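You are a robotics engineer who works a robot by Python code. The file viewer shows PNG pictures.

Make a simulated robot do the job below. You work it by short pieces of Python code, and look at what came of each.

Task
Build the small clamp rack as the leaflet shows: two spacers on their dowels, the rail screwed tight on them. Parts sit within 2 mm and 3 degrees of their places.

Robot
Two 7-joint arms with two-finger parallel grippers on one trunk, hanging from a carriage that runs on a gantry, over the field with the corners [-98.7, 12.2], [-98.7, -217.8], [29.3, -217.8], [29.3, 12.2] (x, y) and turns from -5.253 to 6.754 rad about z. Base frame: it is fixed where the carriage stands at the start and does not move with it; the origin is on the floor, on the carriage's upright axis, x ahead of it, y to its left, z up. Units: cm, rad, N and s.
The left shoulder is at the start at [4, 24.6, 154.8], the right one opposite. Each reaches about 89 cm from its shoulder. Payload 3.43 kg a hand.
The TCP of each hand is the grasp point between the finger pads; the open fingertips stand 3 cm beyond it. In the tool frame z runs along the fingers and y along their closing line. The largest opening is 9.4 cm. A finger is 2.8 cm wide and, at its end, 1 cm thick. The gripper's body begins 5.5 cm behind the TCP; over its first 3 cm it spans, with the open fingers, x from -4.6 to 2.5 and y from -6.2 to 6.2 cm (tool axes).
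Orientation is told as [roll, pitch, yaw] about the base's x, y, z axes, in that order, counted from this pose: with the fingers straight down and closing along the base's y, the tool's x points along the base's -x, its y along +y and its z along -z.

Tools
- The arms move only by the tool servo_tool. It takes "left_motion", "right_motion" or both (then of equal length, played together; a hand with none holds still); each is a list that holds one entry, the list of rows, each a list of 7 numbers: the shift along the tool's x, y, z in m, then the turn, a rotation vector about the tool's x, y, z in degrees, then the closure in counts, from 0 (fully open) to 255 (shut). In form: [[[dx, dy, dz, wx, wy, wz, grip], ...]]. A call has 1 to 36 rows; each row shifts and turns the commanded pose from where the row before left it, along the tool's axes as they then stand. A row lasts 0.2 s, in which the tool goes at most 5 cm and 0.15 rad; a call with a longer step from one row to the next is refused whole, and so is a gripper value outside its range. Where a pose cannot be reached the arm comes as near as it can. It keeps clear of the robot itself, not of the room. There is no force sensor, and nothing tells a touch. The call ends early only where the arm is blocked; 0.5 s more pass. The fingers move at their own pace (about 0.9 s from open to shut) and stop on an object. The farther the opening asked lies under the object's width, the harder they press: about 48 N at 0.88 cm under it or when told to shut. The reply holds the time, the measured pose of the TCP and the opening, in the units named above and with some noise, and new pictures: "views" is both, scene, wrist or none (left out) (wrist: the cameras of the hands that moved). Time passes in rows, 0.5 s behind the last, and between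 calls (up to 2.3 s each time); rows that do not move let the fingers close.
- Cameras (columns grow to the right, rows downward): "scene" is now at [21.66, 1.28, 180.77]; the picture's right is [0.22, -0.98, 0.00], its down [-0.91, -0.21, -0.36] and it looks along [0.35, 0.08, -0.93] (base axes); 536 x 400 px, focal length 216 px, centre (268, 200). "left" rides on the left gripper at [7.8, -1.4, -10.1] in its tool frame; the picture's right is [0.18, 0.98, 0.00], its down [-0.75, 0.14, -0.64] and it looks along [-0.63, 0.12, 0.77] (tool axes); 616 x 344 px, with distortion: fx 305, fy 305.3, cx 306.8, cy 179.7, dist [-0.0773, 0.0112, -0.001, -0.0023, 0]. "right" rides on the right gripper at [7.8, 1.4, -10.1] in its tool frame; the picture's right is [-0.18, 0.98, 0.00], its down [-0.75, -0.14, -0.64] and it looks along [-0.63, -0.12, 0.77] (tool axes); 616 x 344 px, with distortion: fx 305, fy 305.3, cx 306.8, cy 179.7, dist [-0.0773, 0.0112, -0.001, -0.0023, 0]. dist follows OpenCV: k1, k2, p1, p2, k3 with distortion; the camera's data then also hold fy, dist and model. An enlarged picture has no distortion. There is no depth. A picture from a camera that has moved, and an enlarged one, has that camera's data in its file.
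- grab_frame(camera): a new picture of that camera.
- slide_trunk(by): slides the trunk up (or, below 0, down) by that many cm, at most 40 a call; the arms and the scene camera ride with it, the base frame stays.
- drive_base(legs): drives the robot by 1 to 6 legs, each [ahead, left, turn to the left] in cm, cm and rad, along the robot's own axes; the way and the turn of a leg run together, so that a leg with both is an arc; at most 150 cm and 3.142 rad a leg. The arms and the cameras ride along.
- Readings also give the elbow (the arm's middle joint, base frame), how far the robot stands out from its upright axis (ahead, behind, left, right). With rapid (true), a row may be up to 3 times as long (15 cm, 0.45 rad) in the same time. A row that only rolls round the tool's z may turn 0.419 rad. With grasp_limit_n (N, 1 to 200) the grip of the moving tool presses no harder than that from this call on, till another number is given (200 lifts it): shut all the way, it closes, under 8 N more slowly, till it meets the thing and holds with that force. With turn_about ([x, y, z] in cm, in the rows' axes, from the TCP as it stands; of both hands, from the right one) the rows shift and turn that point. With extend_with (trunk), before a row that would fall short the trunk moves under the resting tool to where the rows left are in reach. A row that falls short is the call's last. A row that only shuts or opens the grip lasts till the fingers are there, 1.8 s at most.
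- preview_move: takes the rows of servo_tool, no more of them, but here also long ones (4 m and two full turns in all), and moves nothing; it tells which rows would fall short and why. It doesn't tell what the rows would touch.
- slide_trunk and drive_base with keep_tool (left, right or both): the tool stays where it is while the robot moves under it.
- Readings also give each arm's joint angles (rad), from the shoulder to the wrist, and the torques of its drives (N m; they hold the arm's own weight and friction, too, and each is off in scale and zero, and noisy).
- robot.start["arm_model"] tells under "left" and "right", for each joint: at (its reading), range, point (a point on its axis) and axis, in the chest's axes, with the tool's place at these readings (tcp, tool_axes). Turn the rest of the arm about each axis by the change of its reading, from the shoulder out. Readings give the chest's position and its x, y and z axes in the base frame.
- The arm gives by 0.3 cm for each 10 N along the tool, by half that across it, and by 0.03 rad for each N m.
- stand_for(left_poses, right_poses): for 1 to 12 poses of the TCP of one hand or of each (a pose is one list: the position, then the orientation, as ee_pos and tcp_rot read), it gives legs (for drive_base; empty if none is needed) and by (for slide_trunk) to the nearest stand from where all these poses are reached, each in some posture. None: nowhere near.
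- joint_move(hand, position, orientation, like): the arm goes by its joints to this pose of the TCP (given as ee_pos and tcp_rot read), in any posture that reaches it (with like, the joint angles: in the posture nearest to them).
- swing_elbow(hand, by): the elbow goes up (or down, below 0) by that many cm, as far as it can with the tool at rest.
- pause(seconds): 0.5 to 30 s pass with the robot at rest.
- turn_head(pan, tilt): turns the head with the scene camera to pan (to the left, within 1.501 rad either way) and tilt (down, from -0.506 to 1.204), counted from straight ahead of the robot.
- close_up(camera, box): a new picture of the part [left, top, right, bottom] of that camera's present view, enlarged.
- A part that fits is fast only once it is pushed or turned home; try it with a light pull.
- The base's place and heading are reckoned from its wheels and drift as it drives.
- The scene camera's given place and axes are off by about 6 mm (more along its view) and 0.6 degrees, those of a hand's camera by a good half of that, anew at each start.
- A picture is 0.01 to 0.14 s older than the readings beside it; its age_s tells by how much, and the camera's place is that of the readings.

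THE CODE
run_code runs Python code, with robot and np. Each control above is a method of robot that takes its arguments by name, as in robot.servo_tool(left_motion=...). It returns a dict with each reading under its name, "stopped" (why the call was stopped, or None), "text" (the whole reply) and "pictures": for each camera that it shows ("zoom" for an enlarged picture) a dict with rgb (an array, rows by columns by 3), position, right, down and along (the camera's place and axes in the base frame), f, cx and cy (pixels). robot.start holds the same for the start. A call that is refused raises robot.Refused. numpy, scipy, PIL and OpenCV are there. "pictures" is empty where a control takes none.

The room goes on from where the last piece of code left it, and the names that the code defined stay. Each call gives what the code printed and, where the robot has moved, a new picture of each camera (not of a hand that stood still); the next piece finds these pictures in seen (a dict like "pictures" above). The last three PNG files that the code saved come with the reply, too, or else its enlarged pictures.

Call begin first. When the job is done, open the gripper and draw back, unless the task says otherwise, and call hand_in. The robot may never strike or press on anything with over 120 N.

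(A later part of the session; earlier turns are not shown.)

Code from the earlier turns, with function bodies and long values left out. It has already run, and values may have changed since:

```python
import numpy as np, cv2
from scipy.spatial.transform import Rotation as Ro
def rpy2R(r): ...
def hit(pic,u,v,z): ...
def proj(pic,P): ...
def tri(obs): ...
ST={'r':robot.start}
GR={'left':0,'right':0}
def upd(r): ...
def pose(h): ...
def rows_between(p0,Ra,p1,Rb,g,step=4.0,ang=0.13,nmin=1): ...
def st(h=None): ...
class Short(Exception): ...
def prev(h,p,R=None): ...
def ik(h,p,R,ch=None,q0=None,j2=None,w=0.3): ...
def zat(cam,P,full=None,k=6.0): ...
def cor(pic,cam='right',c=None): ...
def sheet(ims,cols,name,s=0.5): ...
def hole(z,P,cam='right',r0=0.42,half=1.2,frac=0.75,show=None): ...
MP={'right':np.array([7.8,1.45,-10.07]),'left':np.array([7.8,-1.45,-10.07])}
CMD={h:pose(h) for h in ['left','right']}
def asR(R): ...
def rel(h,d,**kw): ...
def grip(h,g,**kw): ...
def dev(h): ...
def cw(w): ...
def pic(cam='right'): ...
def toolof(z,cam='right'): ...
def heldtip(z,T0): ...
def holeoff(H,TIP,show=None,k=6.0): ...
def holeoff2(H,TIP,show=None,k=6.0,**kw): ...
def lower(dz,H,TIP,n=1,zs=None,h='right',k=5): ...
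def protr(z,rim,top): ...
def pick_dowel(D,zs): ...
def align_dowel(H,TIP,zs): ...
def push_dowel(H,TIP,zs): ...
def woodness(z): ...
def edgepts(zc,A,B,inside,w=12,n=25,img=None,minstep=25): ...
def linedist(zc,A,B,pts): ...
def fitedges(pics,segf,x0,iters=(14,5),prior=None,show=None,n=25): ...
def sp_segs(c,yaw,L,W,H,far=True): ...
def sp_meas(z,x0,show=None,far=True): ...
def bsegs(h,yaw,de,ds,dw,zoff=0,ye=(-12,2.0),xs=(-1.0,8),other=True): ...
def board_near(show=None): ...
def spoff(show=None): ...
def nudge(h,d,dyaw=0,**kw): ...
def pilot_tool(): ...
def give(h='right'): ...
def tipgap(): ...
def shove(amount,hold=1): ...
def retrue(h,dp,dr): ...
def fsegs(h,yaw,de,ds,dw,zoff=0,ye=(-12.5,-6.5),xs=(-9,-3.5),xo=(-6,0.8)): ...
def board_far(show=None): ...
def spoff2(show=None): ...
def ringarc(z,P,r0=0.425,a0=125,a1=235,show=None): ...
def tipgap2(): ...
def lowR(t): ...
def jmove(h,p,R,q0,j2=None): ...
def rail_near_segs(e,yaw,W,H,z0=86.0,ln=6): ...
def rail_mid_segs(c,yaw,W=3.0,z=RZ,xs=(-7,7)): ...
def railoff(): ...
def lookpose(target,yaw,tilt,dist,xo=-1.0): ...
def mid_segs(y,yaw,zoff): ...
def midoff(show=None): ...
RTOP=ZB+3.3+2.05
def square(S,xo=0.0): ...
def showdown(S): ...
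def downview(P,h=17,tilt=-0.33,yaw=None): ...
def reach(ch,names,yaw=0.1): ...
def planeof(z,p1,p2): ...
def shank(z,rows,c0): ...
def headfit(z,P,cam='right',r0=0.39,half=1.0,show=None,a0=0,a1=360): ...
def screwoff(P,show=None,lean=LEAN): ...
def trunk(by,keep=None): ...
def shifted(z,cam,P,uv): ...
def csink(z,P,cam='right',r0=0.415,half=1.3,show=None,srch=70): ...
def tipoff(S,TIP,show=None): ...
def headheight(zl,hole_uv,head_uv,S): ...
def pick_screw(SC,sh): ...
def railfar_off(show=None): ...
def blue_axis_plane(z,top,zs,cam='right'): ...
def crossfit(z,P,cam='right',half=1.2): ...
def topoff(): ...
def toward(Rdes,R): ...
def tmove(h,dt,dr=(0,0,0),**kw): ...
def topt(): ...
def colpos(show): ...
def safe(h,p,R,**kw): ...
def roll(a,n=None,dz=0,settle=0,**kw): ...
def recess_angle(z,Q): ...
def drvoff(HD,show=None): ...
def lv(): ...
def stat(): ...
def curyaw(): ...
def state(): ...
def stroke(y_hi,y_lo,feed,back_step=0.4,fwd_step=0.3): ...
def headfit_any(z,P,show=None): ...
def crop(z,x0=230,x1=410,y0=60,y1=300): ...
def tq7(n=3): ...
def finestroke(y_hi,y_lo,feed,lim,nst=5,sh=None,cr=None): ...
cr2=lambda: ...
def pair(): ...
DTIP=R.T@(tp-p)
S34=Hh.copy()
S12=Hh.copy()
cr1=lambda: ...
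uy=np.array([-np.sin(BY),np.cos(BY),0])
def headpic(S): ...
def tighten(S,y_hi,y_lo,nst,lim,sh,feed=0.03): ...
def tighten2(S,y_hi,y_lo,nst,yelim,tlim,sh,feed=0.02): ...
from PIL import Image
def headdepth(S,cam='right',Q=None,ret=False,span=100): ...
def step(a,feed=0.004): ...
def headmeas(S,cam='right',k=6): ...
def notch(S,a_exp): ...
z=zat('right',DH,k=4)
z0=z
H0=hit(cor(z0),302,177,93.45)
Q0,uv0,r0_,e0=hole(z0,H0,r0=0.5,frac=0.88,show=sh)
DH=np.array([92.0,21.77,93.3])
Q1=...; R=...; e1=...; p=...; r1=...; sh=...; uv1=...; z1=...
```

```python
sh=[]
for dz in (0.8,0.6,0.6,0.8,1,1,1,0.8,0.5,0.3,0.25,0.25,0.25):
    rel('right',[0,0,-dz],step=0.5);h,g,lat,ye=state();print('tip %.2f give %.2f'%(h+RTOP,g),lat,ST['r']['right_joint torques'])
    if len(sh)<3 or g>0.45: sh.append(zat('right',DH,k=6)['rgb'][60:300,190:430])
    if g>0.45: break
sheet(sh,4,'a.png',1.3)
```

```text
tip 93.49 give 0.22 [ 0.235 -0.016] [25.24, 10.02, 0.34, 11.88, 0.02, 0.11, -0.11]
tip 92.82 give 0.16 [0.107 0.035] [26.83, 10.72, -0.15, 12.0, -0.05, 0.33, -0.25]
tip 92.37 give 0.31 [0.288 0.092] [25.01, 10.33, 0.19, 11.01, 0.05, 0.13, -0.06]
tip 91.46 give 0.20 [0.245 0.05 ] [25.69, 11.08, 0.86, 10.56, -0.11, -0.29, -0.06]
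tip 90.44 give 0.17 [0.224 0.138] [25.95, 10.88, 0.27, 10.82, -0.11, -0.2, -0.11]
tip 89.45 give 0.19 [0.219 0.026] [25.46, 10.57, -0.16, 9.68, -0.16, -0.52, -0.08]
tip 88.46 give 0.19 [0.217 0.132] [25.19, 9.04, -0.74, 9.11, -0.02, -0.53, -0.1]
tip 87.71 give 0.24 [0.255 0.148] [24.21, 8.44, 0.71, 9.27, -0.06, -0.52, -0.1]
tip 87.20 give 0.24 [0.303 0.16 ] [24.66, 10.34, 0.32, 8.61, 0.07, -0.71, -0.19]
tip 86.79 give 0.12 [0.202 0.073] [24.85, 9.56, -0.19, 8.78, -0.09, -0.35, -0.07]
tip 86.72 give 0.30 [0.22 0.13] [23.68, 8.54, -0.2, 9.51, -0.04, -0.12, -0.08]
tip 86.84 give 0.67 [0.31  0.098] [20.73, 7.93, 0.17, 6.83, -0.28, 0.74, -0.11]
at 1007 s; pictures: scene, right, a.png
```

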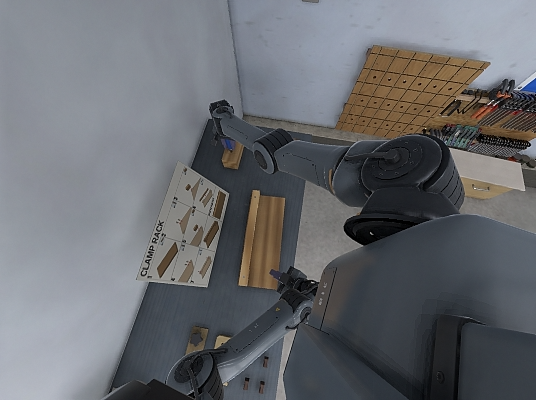

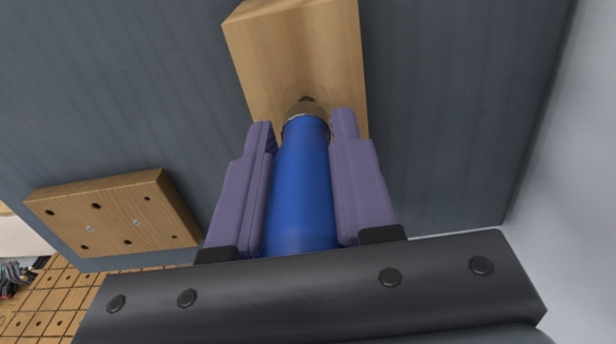

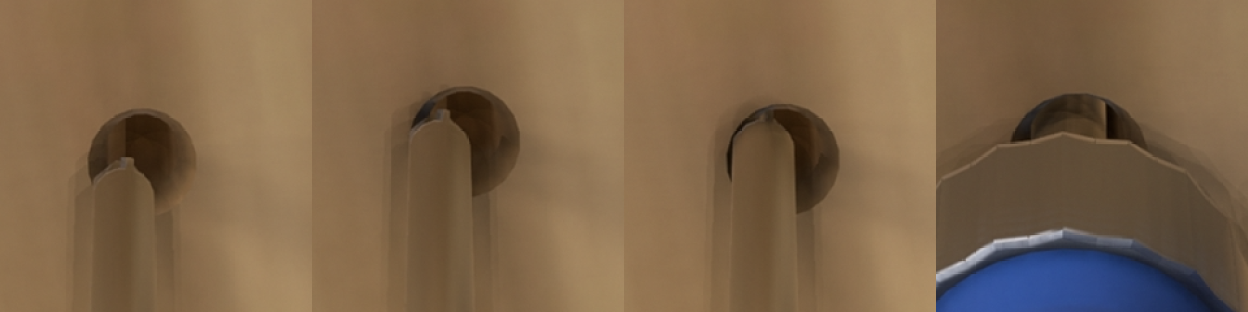

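```python
rel('right',[0.08,0.04,0.45],step=0.3);print(state())
grip('right',cw(3.6));print(ST['r']['right_grip_width'])
grip('right',cw(5.5));print(ST['r']['right_grip_width'])
a=pic('right')['rgb']
rel('right',[0,0,4],step=1.0);b=pic('right')['rgb']
rel('right',[0,0,9],step=2.0,settle=1);st('right')
sheet([a,b],2,'a.png',1)
```

```text
(np.float64(-6.350438802891603), np.float64(0.19709361293743655), array([0.19 , 0.073]), np.float64(0.001999499666666685))
3.56
5.48
right [91.82, 21.77, 113.12] [0.001, -0.001, 0.002] w 5.48 q [0.616, 0.321, 0.318, 1.018, 0.459, -1.716, 0.482] tq [26.06, 11.09, 1.36, 10.21, -0.13, 0.07, -0.2] el [68.32, -4.93, 130.3]
t 1012.0 base [27.69, -22.7, 1.381] chest [27.93, -22.35, 154.72]
at 1012 s; pictures: scene, right, a.png
```

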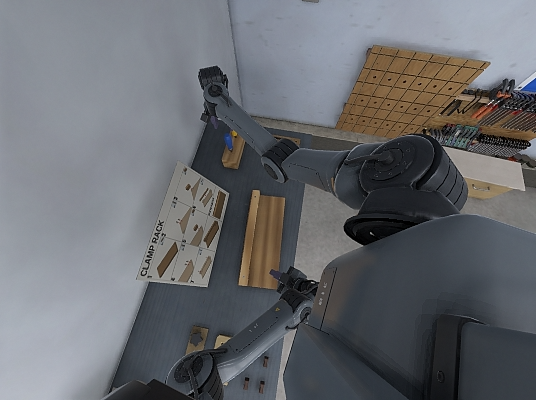

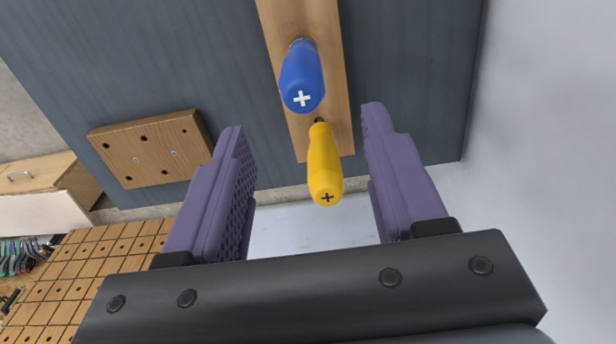

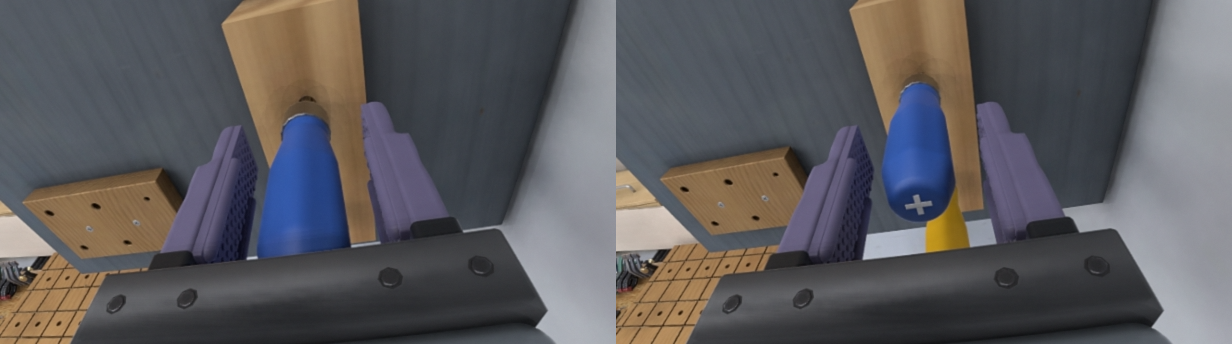

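```python
safe('right',[78,3,115],[0,0,-0.5],step=3)
grip('right',0)
st('left')
# level view with the left camera at the height of the rail's underside
print(MP['left'])
pl,Rl=lookpose(np.array([44,-9.5,90.3]),1.2,0.75,3.0,xo=0);print(pl,pl+Rl@MP['left'])
safe('left',pl+[0,0,4],Rl,step=2);safe('left',pl,Rl,step=1.5,settle=1);st('left')
ims=[]
for P in (np.array(S12)-1.2*uy+[0,0,-2.5],np.array(S34)-1.2*uy+[0,0,-2.5]):
    z=zat('left',P,k=4);ims.append(z['rgb'][::-1,::-1]);print(z['position'])
sheet(ims,2,'a.png',1.3)
```

```text
left [40.18, -9.51, 98.88] [-0.002, -0.753, 1.203] w 0.01 q [0.693, -0.147, -2.339, 1.607, -0.227, -1.662, 2.429] tq [6.76, -8.48, 5.38, 4.75, 0.52, -0.39, -0.02] el [14.85, 3.88, 127.96]
t 1017.1 base [27.69, -22.7, 1.381] chest [27.87, -22.37, 155.14]
[  7.8   -1.45 -10.07]
[ 43.259 -11.406  92.495] [ 40.055 -23.648  94.546]
left hand would fall short: row 1 (row 1: the arm would meet the robot's body; short by 3.2 cm and 0.0 rad; the last pose is in reach with the trunk moved by -5.0 cm; with extend_with the robot looks for a place from which the rows are in reach)
Traceback (most recent call last):
  File "code171", line 7, in <module>
    safe('left',pl+[0,0,4],Rl,step=2);safe('left',pl,Rl,step=1.5,settle=1);st('left')
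                                      ~~~~^^^^^^^^^^^^^^^^^^^^^^^^^^^^^^^^
  File "code114", line 6, in safe
    if 'every row' not in r['text']: print(r['text']);raise Short('preview')
                                                      ^^^^^^^^^^^^^^^^^^^^^^
Short: preview
at 1018 s; pictures: scene, right, left
```

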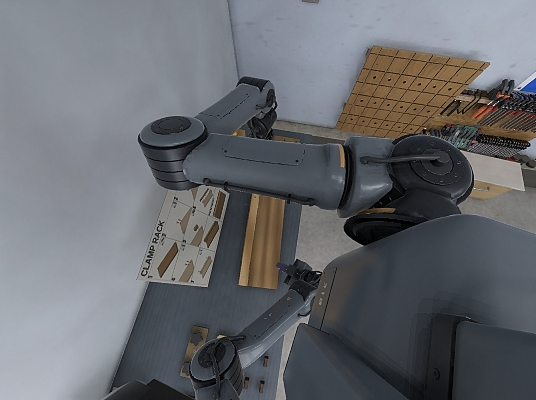

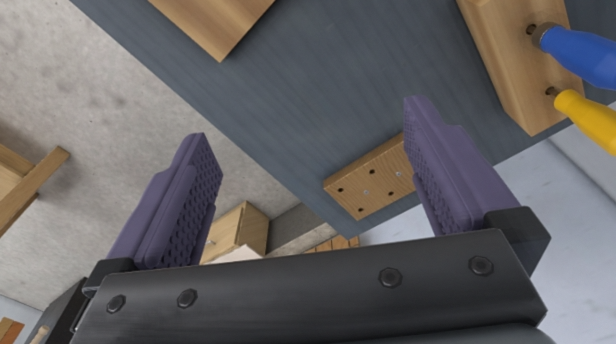

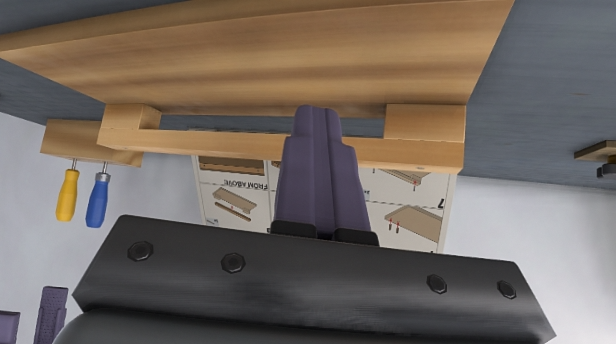

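```python
st('right');st('left')
ims=[]
for P in (np.array(S12)-1.2*uy+[0.5,0,-2.5],np.array(S34)-1.2*uy+[0,0,-2.5]):
    z=zat('left',P,k=3.5);ims.append(z['rgb'][::-1,::-1]);print(z['position'])
sheet(ims,1,'a.png',2)
```

```text
right [78.19, 3.16, 115.08] [0.003, -0.005, -0.502] w 9.36 q [1.532, -0.271, 1.977, 1.965, 1.192, -0.19, -1.353] tq [24.25, 0.86, -6.22, 1.28, 0.05, 0.2, -0.12] el [52.97, 11.02, 152.9]
t 1018.2 base [27.68, -22.69, 1.381] chest [27.86, -22.36, 155.14]
left [43.27, -11.51, 96.36] [-0.001, -0.753, 1.203] w 0.01 q [0.609, -0.25, -2.363, 1.415, -0.211, -1.6, 2.419] tq [5.8, -10.25, 5.36, 4.68, 0.56, -0.33, 0.0] el [17.77, 0.77, 127.31]
t 1018.2 base [27.68, -22.69, 1.381] chest [27.86, -22.36, 155.14]
[ 40.18 -23.77  98.44]
[ 40.18 -23.77  98.44]
at 1018 s; pictures: a.png
```

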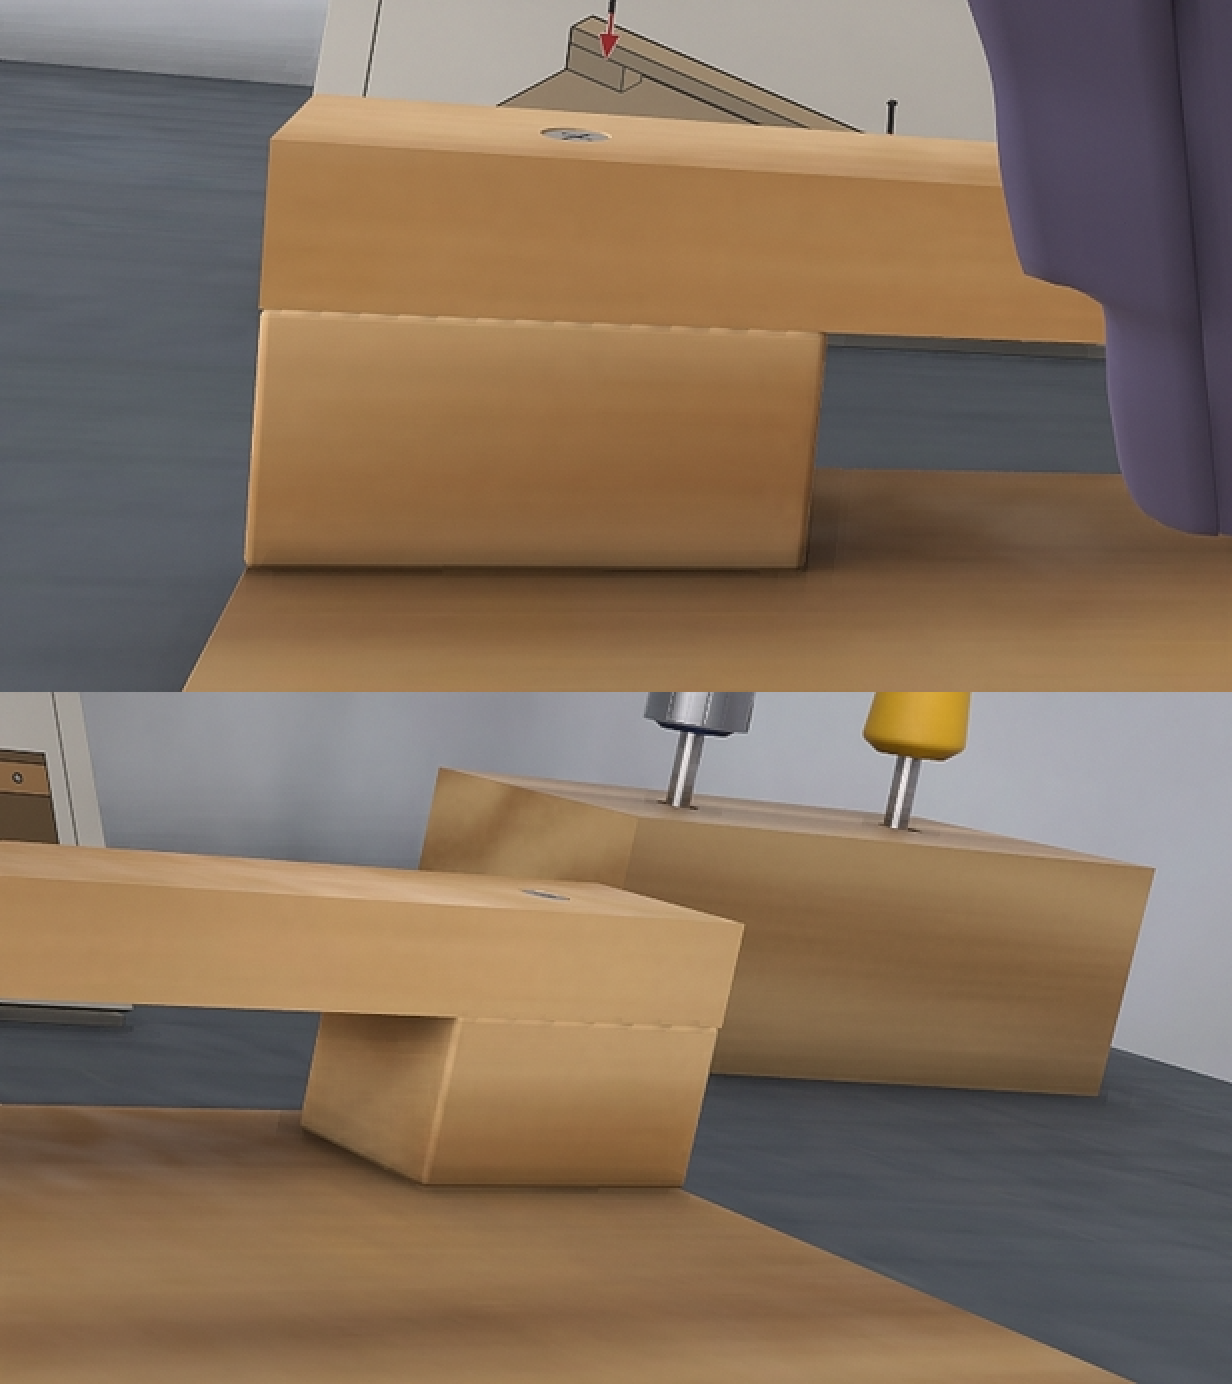

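```python
RM=(np.array([37.45,3.1,RTOP])+np.array([71.0,5.65,RTOP]))/2;print(RM)
prev('right',[RM[0]+3,RM[1]+0.2,104],[0,0,0.076])
prev('right',[RM[0]+3,RM[1]+0.2,93.5],[0,0,0.076])
```

```text
[54.225  4.375 93.16 ]
right hand would fall short: row 5, 6 (row 5: joint 2, 3 at its end (1 is at the shoulder); short by 3.8 cm and 0.087 rad; another posture of the arm reaches the last pose; with extend_with the robot looks for a place from which the rows are in reach)
right hand would fall short: row 6, 7, 8 (row 6: joint 2, 3 at its end (1 is at the shoulder); short by 0.6 cm and 0.017 rad; another posture of the arm reaches the last pose; with extend_with the robot looks for a place from which the rows are in reach)
at 1018 s; pictures: scene
```

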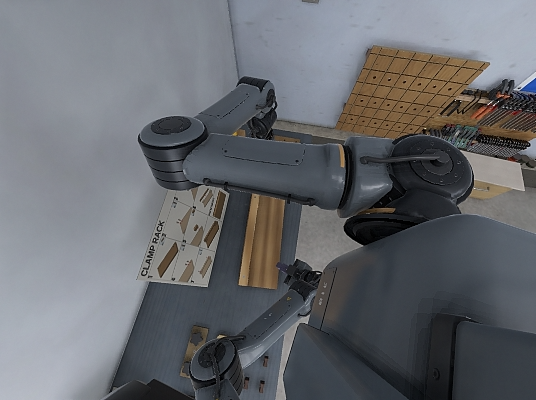

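```python
r=upd(robot.swing_elbow(hand='right',by=-14));print(r['text'][:400]);st('right')
r=upd(robot.swing_elbow(hand='right',by=-14));print(r['text'][:400]);st('right')
CMD['right']=pose('right')
prev('right',[RM[0]+3,RM[1]+0.2,104],[0,0,0.076])
```

```text
clock: 1019.3
left_ee_pos: [43.26, -11.54, 96.37]
left_tcp_rot: [-0.004, -0.751, 1.205]
left_grip_width: 0.01
left_joint angles: [0.613, -0.244, -2.354, 1.431, -0.213, -1.607, 2.416]
left_joint torques: [5.94, -10.17, 5.54, 4.68, 0.53, -0.47, -0.03]
left_elbow: [17.55, 0.78, 127.17]
right_ee_pos: [78.17, 3.15, 115.08]
right_tcp_rot: [0.003, -0.003, -0.502]
right_grip_width: 9.36
right_joint angles
right [78.17, 3.15, 115.08] [0.003, -0.003, -0.502] w 9.36 q [1.325, -0.332, 1.724, 1.939, 1.433, -0.302, -1.292] tq [23.85, 1.99, -6.49, 3.09, -0.14, 0.07, -0.16] el [50.83, 9.55, 146.27]
t 1019.3 base [27.68, -22.7, 1.381] chest [27.89, -22.3, 154.67]
clock: 1019.9
left_ee_pos: [43.25, -11.49, 96.36]
left_tcp_rot: [-0.003, -0.752, 1.205]
left_grip_width: 0.01
left_joint angles: [0.611, -0.246, -2.358, 1.426, -0.213, -1.604, 2.417]
left_joint torques: [5.13, -11.16, 5.15, 4.32, 0.62, -0.39, 0.02]
left_elbow: [17.99, 0.62, 127.07]
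right_ee_pos: [78.22, 3.15, 115.08]
right_tcp_rot: [0.003, -0.005, -0.502]
right_grip_width: 9.36
right_joint angles:
right [78.22, 3.15, 115.08] [0.003, -0.005, -0.502] w 9.36 q [1.299, -0.333, 1.7, 1.932, 1.454, -0.319, -1.285] tq [23.96, 1.34, -6.04, 2.07, -0.04, 0.06, -0.17] el [50.79, 9.52, 145.49]
t 1019.9 base [27.68, -22.7, 1.381] chest [27.9, -22.36, 154.83]
right hand would fall short: row 5, 6 (row 5: joint 2, 3 at its end (1 is at the shoulder); short by 3.8 cm and 0.087 rad; another posture of the arm reaches the last pose; with extend_with the robot looks for a place from which the rows are in reach)
at 1020 s; pictures: scene
```

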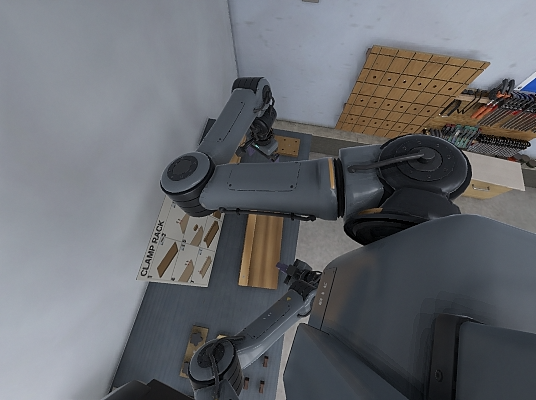

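```python
def fkw(h,q):
    am=robot.start['arm_model'][h];T=np.eye(4);pts=[]
    for i in range(7):
        a=np.array(am['axis'][i]);p=np.array(am['point'][i]);pts.append((T@np.r_[p,1])[:3]);Rr=Ro.from_rotvec(a*(q[i]-am['at'][i])).as_matrix();M=np.eye(4);M[:3,:3]=Rr;M[:3,3]=p-Rr@p;T=T@M
    pts.append((T@np.r_[am['tcp'],1])[:3]);A=np.array(ST['r']['chest axes']).reshape(3,3).T;c=np.array(ST['r']['chest position'])
    return np.array([c+A@p for p in pts]),A@T[:3,:3]@np.array(am['tool_axes']).T
q0=np.array(ST['r']['right_joint angles']);print(fkw('right',q0)[0][[3,7]],pose('right')[0])
q1,e=ik('right',np.array([76,2,114.]),rpy2R([0,0,-0.3]),q0=np.array([-0.05,0.3,0.1,1.8,0.8,-1.9,0.9]));print(q1,e)
for s in np.linspace(0,1,9):
    P,R=fkw('right',q0+(q1-q0)*s);print('el',P[3].round(0),'wr',P[5].round(0),'tcp',P[7].round(0),'z',R[:,2].round(2))
```

```text
[[ 50.797   9.619 145.569]
 [ 78.242   3.147 115.114]] [ 78.22   3.15 115.08]
[-0.137  0.068  0.427  2.089  0.283 -2.007  1.007] 7.12228056642293e-05
el [ 51.  10. 146.] wr [ 78.   3. 134.] tcp [ 78.   3. 115.] z [ 0.  0. -1.]
el [ 52.   8. 140.] wr [ 82.  -1. 134.] tcp [ 88.  -0. 116.] z [ 0.31  0.02 -0.95]
el [ 53.   5. 135.] wr [ 85.  -4. 135.] tcp [ 95.  -2. 120.] z [ 0.54  0.09 -0.84]
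el [ 54.   1. 131.] wr [ 86.  -5. 137.] tcp [ 99.  -1. 124.] z [ 0.67  0.21 -0.71]
el [ 55.  -3. 127.] wr [ 87.  -5. 139.] tcp [ 99.   2. 126.] z [ 0.67  0.36 -0.65]
el [ 55.  -8. 124.] wr [ 86.  -3. 140.] tcp [ 97.   6. 127.] z [ 0.55  0.47 -0.69]
el [ 56. -14. 122.] wr [ 84.  -1. 139.] tcp [ 91.   8. 124.] z [ 0.36  0.47 -0.81]
el [ 56. -20. 121.] wr [ 81.   1. 137.] tcp [ 84.   7. 119.] z [ 0.16  0.31 -0.94]
el [ 56. -25. 121.] wr [ 76.   2. 133.] tcp [ 76.   2. 114.] z [-0.  0. -1.]
at 1020 s; pictures: none, as the robot has not moved
```

```python
safe('right',[72,2,113],[0,0,-0.4],step=2);st('right')
q0=np.array(ST['r']['right_joint angles'])
q1,e=ik('right',np.array([70,2,111.]),rpy2R([0,0,-0.3]),q0=np.array([-0.1,0.35,0.0,1.9,0.9,-1.9,1.0]),j2=0.35);print(q1,e)
mx=0
for s in np.linspace(0,1,9):
    P,R=fkw('right',q0+(q1-q0)*s);print('el',P[3].round(0),'wr',P[5].round(0),'tcp',P[7].round(0),'z',R[:,2].round(2));mx=max(mx,P[7][0])
if mx<97 and e<0.05:
    try:
        r=upd(robot.joint_move(hand='right',position=[70,2,111.],orientation=[0,0,-0.3],like=list(map(float,q1))));print(r['stopped']);CMD['right']=(np.array([70,2,111.]),rpy2R([0,0,-0.3]));st('right');print(dev('right'))
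    except robot.Refused as e: print('refused',e)
```

```text
right [72.02, 1.73, 113.1] [0.003, 0.005, -0.395] w 9.36 q [1.534, -0.412, 2.082, 2.1, 1.129, -0.288, -1.426] tq [21.6, -0.29, -6.12, 3.0, 0.13, 0.23, -0.01] el [47.99, 10.45, 152.23]
t 1021.1 base [27.69, -22.7, 1.381] chest [27.87, -22.33, 155.03]
[-0.256  0.35  -0.026  2.091  0.966 -1.977  0.874] 2.2253991970380258e-14
el [ 48.  11. 152.] wr [ 72.   2. 132.] tcp [ 72.   2. 113.] z [-0.01  0.   -1.  ]
el [ 51.  10. 146.] wr [ 79.  -4. 133.] tcp [ 84.  -3. 115.] z [ 0.29  0.02 -0.96]
el [ 54.   7. 139.] wr [ 83.  -7. 137.] tcp [ 94.  -7. 121.] z [ 0.56  0.05 -0.83]
el [ 57.   3. 134.] wr [ 86.  -9. 141.] tcp [100.  -6. 128.] z [ 0.74  0.13 -0.66]
el [ 58.  -2. 129.] wr [ 87.  -8. 144.] tcp [102.  -2. 134.] z [ 0.78  0.29 -0.55]
el [ 60.  -8. 125.] wr [ 86.  -4. 146.] tcp [ 99.   4. 135.] z [ 0.69  0.45 -0.57]
el [ 61. -15. 123.] wr [ 82.   0. 144.] tcp [ 92.  10. 130.] z [ 0.49  0.5  -0.71]
el [ 62. -23. 122.] wr [ 77.   3. 138.] tcp [ 81.  10. 121.] z [ 0.24  0.36 -0.9 ]
el [ 63. -30. 123.] wr [ 70.   2. 130.] tcp [ 70.   2. 111.] z [-0.  0. -1.]
at 1021 s; pictures: scene, right
```

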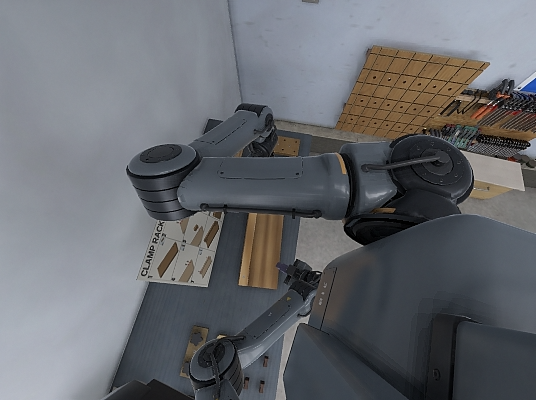

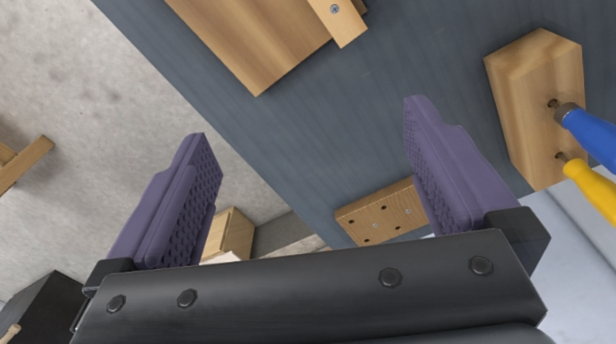

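```python
def pv(h,poses):
    p0,Ra=CMD[h];rows=[]
    for p,R in poses:
        R=asR(R);rows+=rows_between(p0,Ra,np.array(p,float),R,GR[h]);p0,Ra=np.array(p,float),R
    r=robot.preview_move(**{h+'_motion':[rows[:36]]});print(len(rows),r['text'][:230])
rp=lambda x:np.array([x,3.1+(x-37.45)*0.076,0.])
for x in (64,60,56):
    pv('right',[([72,4,103],[0,0,0.076]),(rp(x)+[0,0,101],[0,0,0.076]),(rp(x)+[0,0,93.3],[0,0,0.076])])
for x in (46,50):
    pv('left',[([43,-9,104],CMD['left'][1]),(rp(x)+[0,0,103],[0,0,0.076]),(rp(x)+[0,0,93.3],[0,0,0.076])])
```

```text
9 every row is in reach
10 right hand would fall short: row 8 (row 8: joint 2, 3 at its end (1 is at the shoulder); short by 3.3 cm and 0.0 rad; another posture of the arm reaches the last pose; with extend_with the robot looks for a place from which the ro
11 right hand would fall short: row 7, 8, 9 (row 7: joint 2, 3 at its end (1 is at the shoulder); short by 0.9 cm and 0.0 rad; another posture of the arm reaches the last pose; with extend_with the robot looks for a place from which 
16 left hand would fall short: row 13 (row 13: the arm would meet the robot's body; short by 0.6 cm and 0.052 rad; another posture of the arm reaches the last pose; with extend_with the robot looks for a place from which the rows are
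16 left hand would fall short: row 15, 16 (row 15: the arm would meet the robot's body; short by 1.9 cm and 0.0 rad; the last pose is in reach with the trunk moved by -5.0 cm; with extend_with the robot looks for a place from which t
at 1021 s; pictures: scene
```

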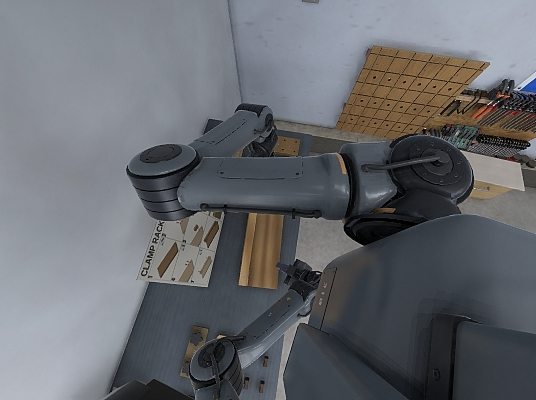

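```python
grip('right',cw(5.6))
safe('right',[72,4,103],[0,0,0.076],step=3)
safe('right',rp(64.5)+[0,0,100],[0,0,0.076],step=3,settle=1);st('right');print(dev('right'))
z=pic('right');im=z['rgb'].copy();p,R=toolof(z)
for q in (rp(64.5)+[0,0,RTOP],np.array([p[0],p[1],RTOP])):
    u,v=proj(cor(z),q);cv2.circle(im,(int(u),int(v)),3,(0,255,0),1)
Image.fromarray(cv2.resize(im,None,fx=1.6,fy=1.6)).save('a.png');print(p)
```

```text
right [64.59, 5.18, 100.23] [-0.002, 0.004, 0.081] w 5.54 q [1.471, -0.419, 2.473, 1.838, 0.667, -0.302, -1.585] tq [22.41, 1.36, -3.16, 2.21, 0.08, -0.01, -0.16] el [46.91, 9.92, 148.9]
t 1024.3 base [27.69, -22.7, 1.381] chest [27.89, -22.24, 154.56]
(array([0.09 , 0.024, 0.23 ]), array([-0.002,  0.004,  0.005]))
[ 64.661   5.225 100.294]
at 1024 s; pictures: scene, right, a.png
```

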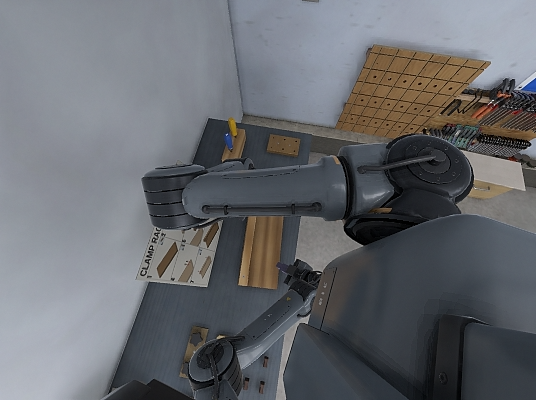

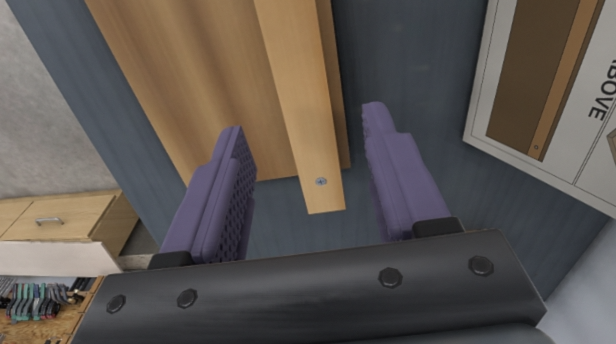

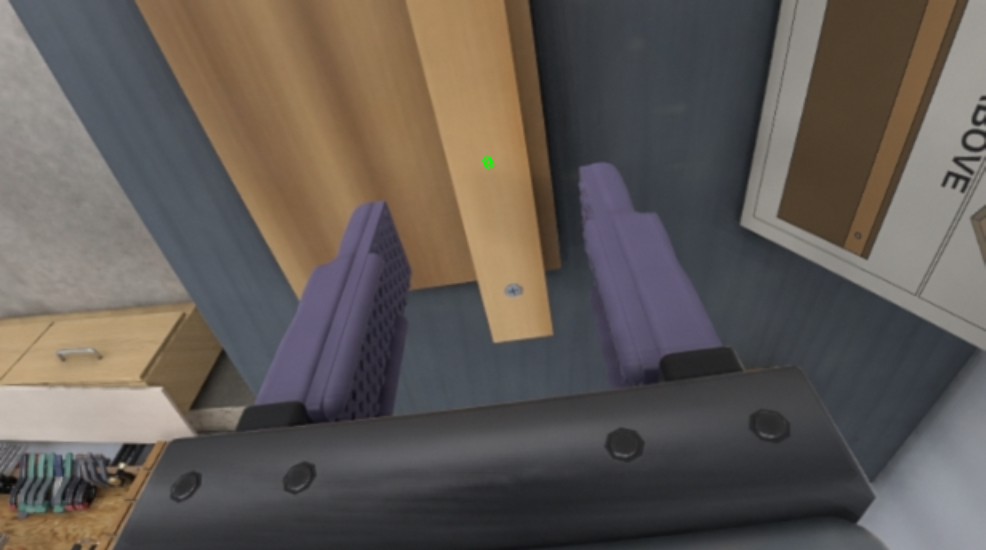

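```python
safe('right',rp(64.5)+[0,-0.03,93.4],[0,0,0.074],step=1.5,settle=1);st('right')
grip('right',255,grasp_limit_n=30);print(ST['r']['right_grip_width'],dev('right'))
PF=np.array(S34)-1.2*uy+[-1,0,-3.5];PN=np.array(S12)-1.2*uy+[0.5,0,-2.5]
fl=pic('left');boxes=[]
for P in (PF,PN):
    u,v=proj(cor(fl,'left'),P);boxes.append([round(u-77),round(v-43),round(u+77),round(v+43)])
def look(): return [robot.close_up(camera='left',box=b)['pictures']['zoom']['rgb'][::-1,::-1] for b in boxes]
ims=look();print(ST['r']['right_joint torques'],pose('right')[0])
try:
    for k in range(3):
        rel('right',[0,0,0.3],step=0.15);print(pose('right')[0],dev('right'),ST['r']['right_joint torques'])
    ims+=look()
    for k in range(3):
        rel('right',[0,0,-0.3],step=0.15);print(pose('right')[0],dev('right'))
    ims+=look()
except Short as e: print('short',e)
sheet(ims,2,'a.png',1.1)
```

```text
right [64.5, 4.98, 93.49] [-0.002, 0.004, 0.081] w 5.54 q [1.311, -0.356, 2.494, 1.63, 0.571, -0.291, -1.506] tq [22.49, -0.31, -3.81, 1.85, 0.0, -0.06, -0.11] el [48.88, 8.98, 143.66]
t 1026.0 base [27.69, -22.7, 1.381] chest [27.88, -22.25, 154.52]
2.94 (array([-0.   , -0.156,  0.09 ]), array([-0.002,  0.004,  0.007]))
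[22.88, -0.54, -3.3, 1.96, -0.01, 0.17, -0.04] [64.5   4.97 93.49]
[64.5   4.98 93.55] (array([-0.   , -0.146, -0.15 ]), array([0.002, 0.003, 0.006])) [24.48, -0.52, -4.02, 3.74, 0.33, 0.22, 0.0]
[64.41  4.73 94.01] (array([-0.09 , -0.396,  0.01 ]), array([ 0.004, -0.002,  0.   ])) [25.32, -0.01, -3.98, 3.12, 0.42, 0.5, -0.16]
[64.3   4.98 94.17] (array([-0.2  , -0.146, -0.13 ]), array([ 0.006, -0.003,  0.002])) [26.04, 0.0, -4.43, 3.18, 0.14, 0.32, -0.2]
[64.31  5.01 93.91] (array([-0.19 , -0.116, -0.09 ]), array([0.003, 0.006, 0.005]))
[64.38  5.01 93.69] (array([-0.12 , -0.116, -0.01 ]), array([-0.003,  0.011,  0.001]))
[64.38  4.93 93.47] (array([-0.12 , -0.196,  0.07 ]), array([-0.001,  0.013,  0.001]))
at 1032 s; pictures: scene, right, a.png
```

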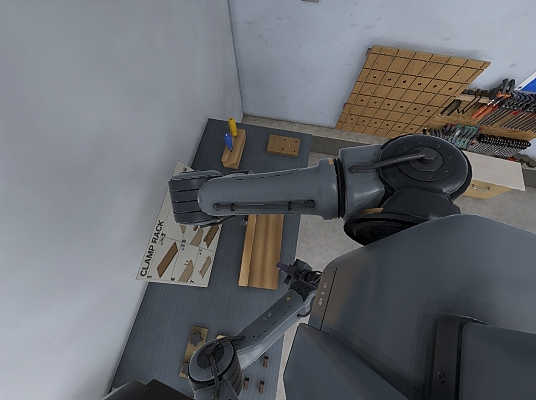

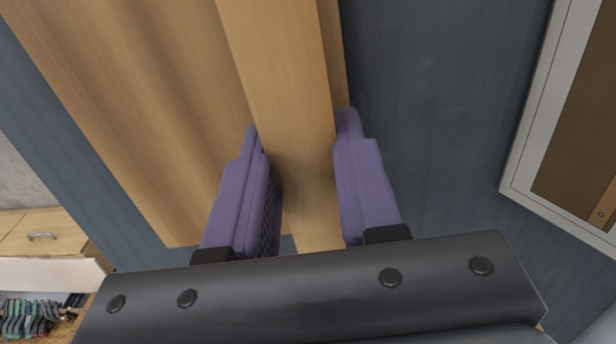

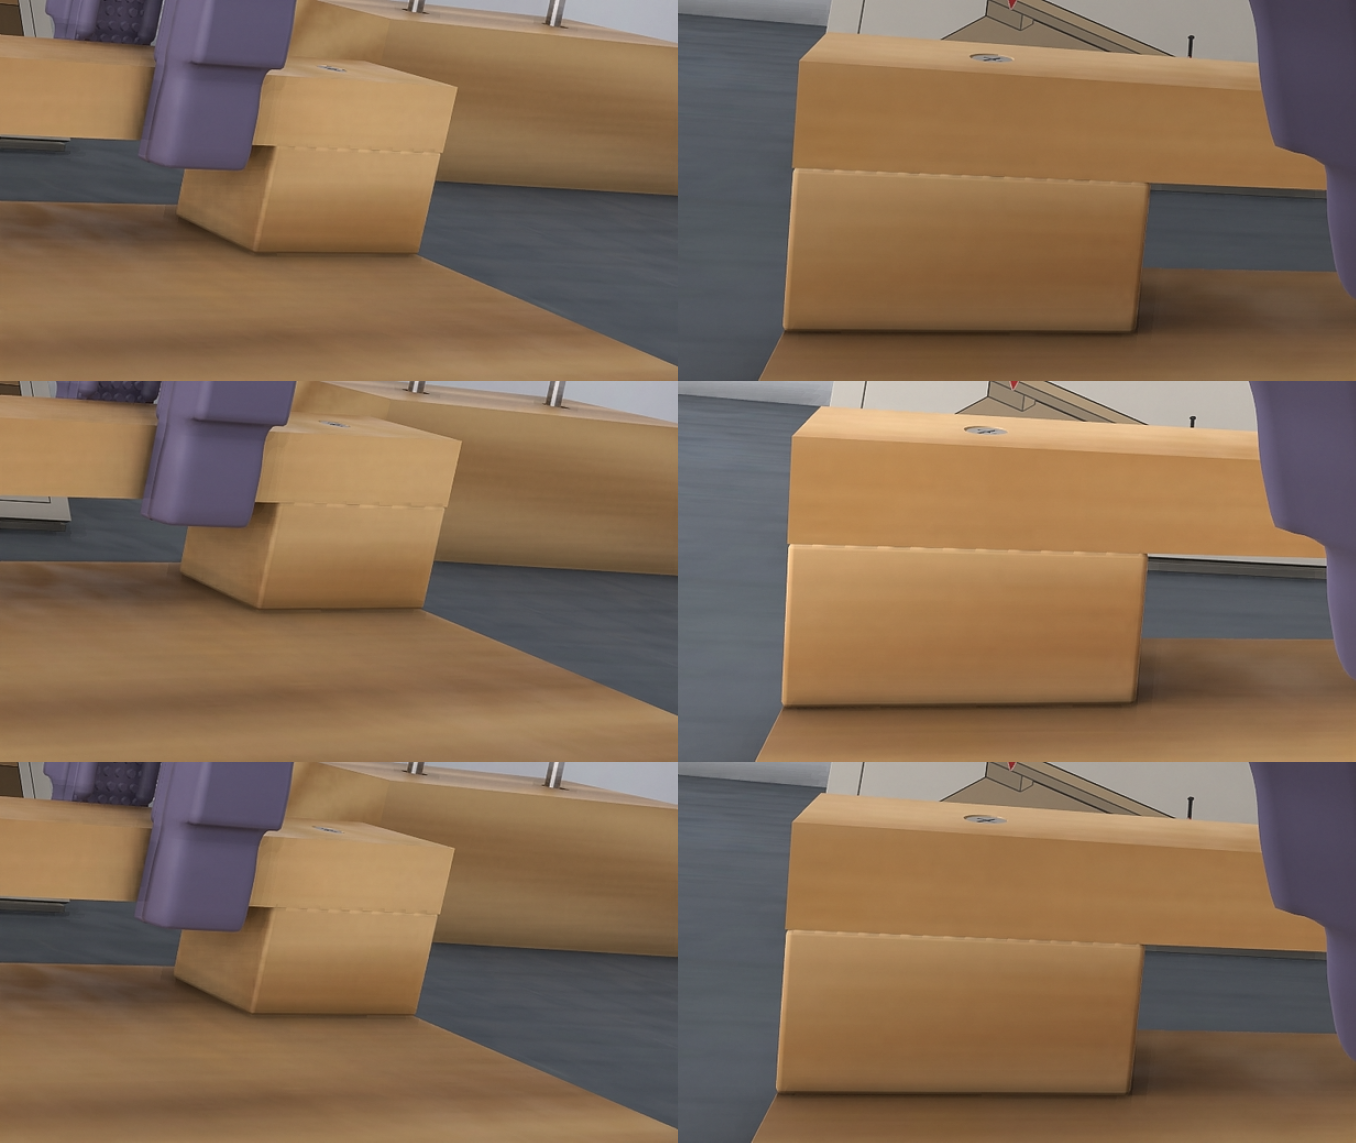

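```python
rel('right',[0,0,-0.08],step=0.15)
grip('right',cw(5.8),grasp_limit_n=200);print(ST['r']['right_grip_width'])
safe('right',CMD['right'][0]+[0.3,0,7],CMD['right'][1],step=1.5)
grip('right',0)
safe('right',[76,2,110],[0,0,0.0],step=3);st('right')
pl,Rl=CMD['left']
safe('left',[40,-11,104],Rl,step=2)
safe('left',[32,-11.5,110],Rl,step=2)
grip('left',0);st('left');st('right')
z=zat('left',[54,4,90],k=1.6);z2=zat('scene',[54,-2,88],k=3)
Image.fromarray(z['rgb'][::-1,::-1]).save('a.png');Image.fromarray(z2['rgb']).save('b.png')
```

```text
5.73
right [75.67, 1.77, 110.09] [0.004, 0.007, 0.006] w 9.4 q [1.607, -0.19, 2.262, 1.974, 0.923, -0.218, -1.894] tq [22.19, -0.02, -5.54, 2.31, -0.16, 0.25, -0.02] el [55.12, 10.83, 154.17]
t 1038.4 base [27.68, -22.7, 1.381] chest [27.84, -22.45, 155.05]
left [32.3, -11.58, 110.05] [0.005, -0.747, 1.196] w 9.36 q [0.735, 0.054, -2.276, 2.119, -0.279, -2.004, 2.386] tq [6.77, -4.83, 4.43, 5.97, 0.36, -0.39, 0.0] el [8.96, 7.14, 128.17]
t 1042.5 base [27.69, -22.7, 1.381] chest [27.91, -22.49, 154.68]
right [75.7, 1.77, 110.07] [0.002, 0.005, 0.006] w 9.4 q [1.614, -0.192, 2.258, 1.981, 0.927, -0.213, -1.895] tq [23.72, 0.06, -4.99, 1.84, 0.01, 0.14, -0.15] el [55.09, 11.11, 154.37]
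t 1042.5 base [27.69, -22.7, 1.381] chest [27.91, -22.49, 154.68]
at 1043 s; pictures: scene, right, left, a.png, b.png
```

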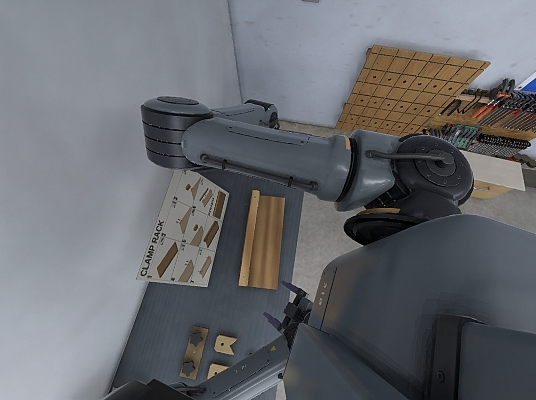

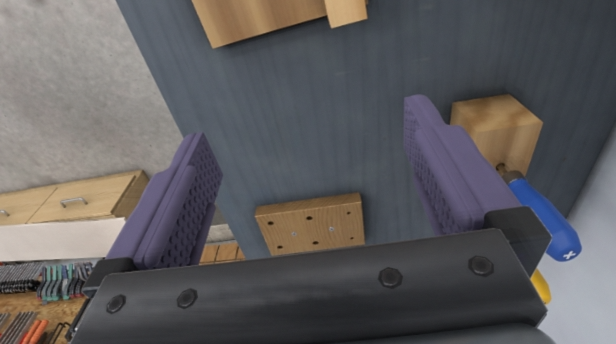

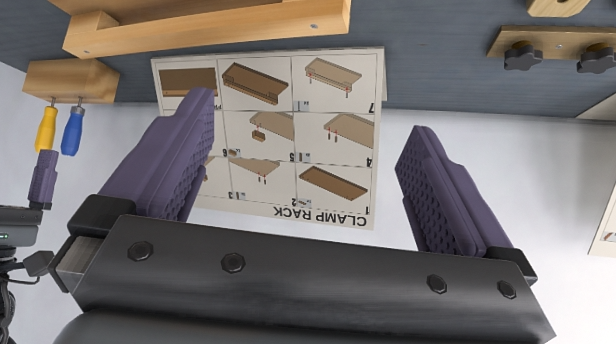

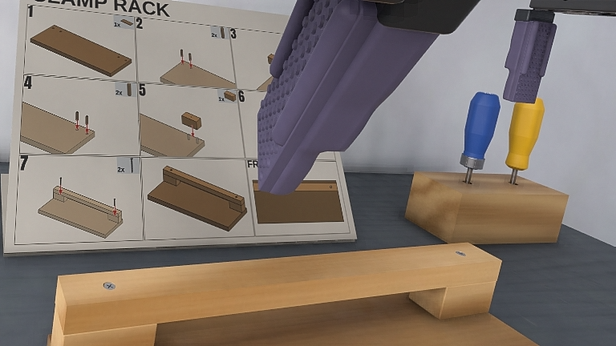

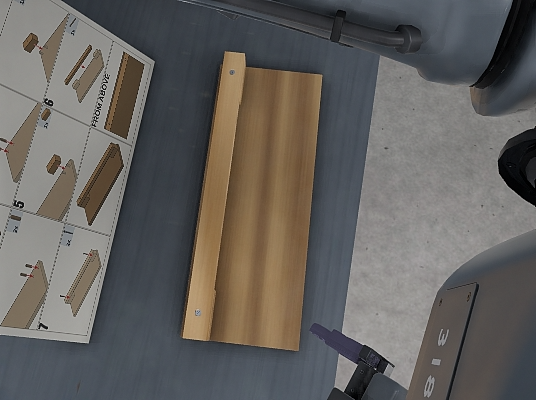

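Request:
hand_in()

```text
Handed in.
```

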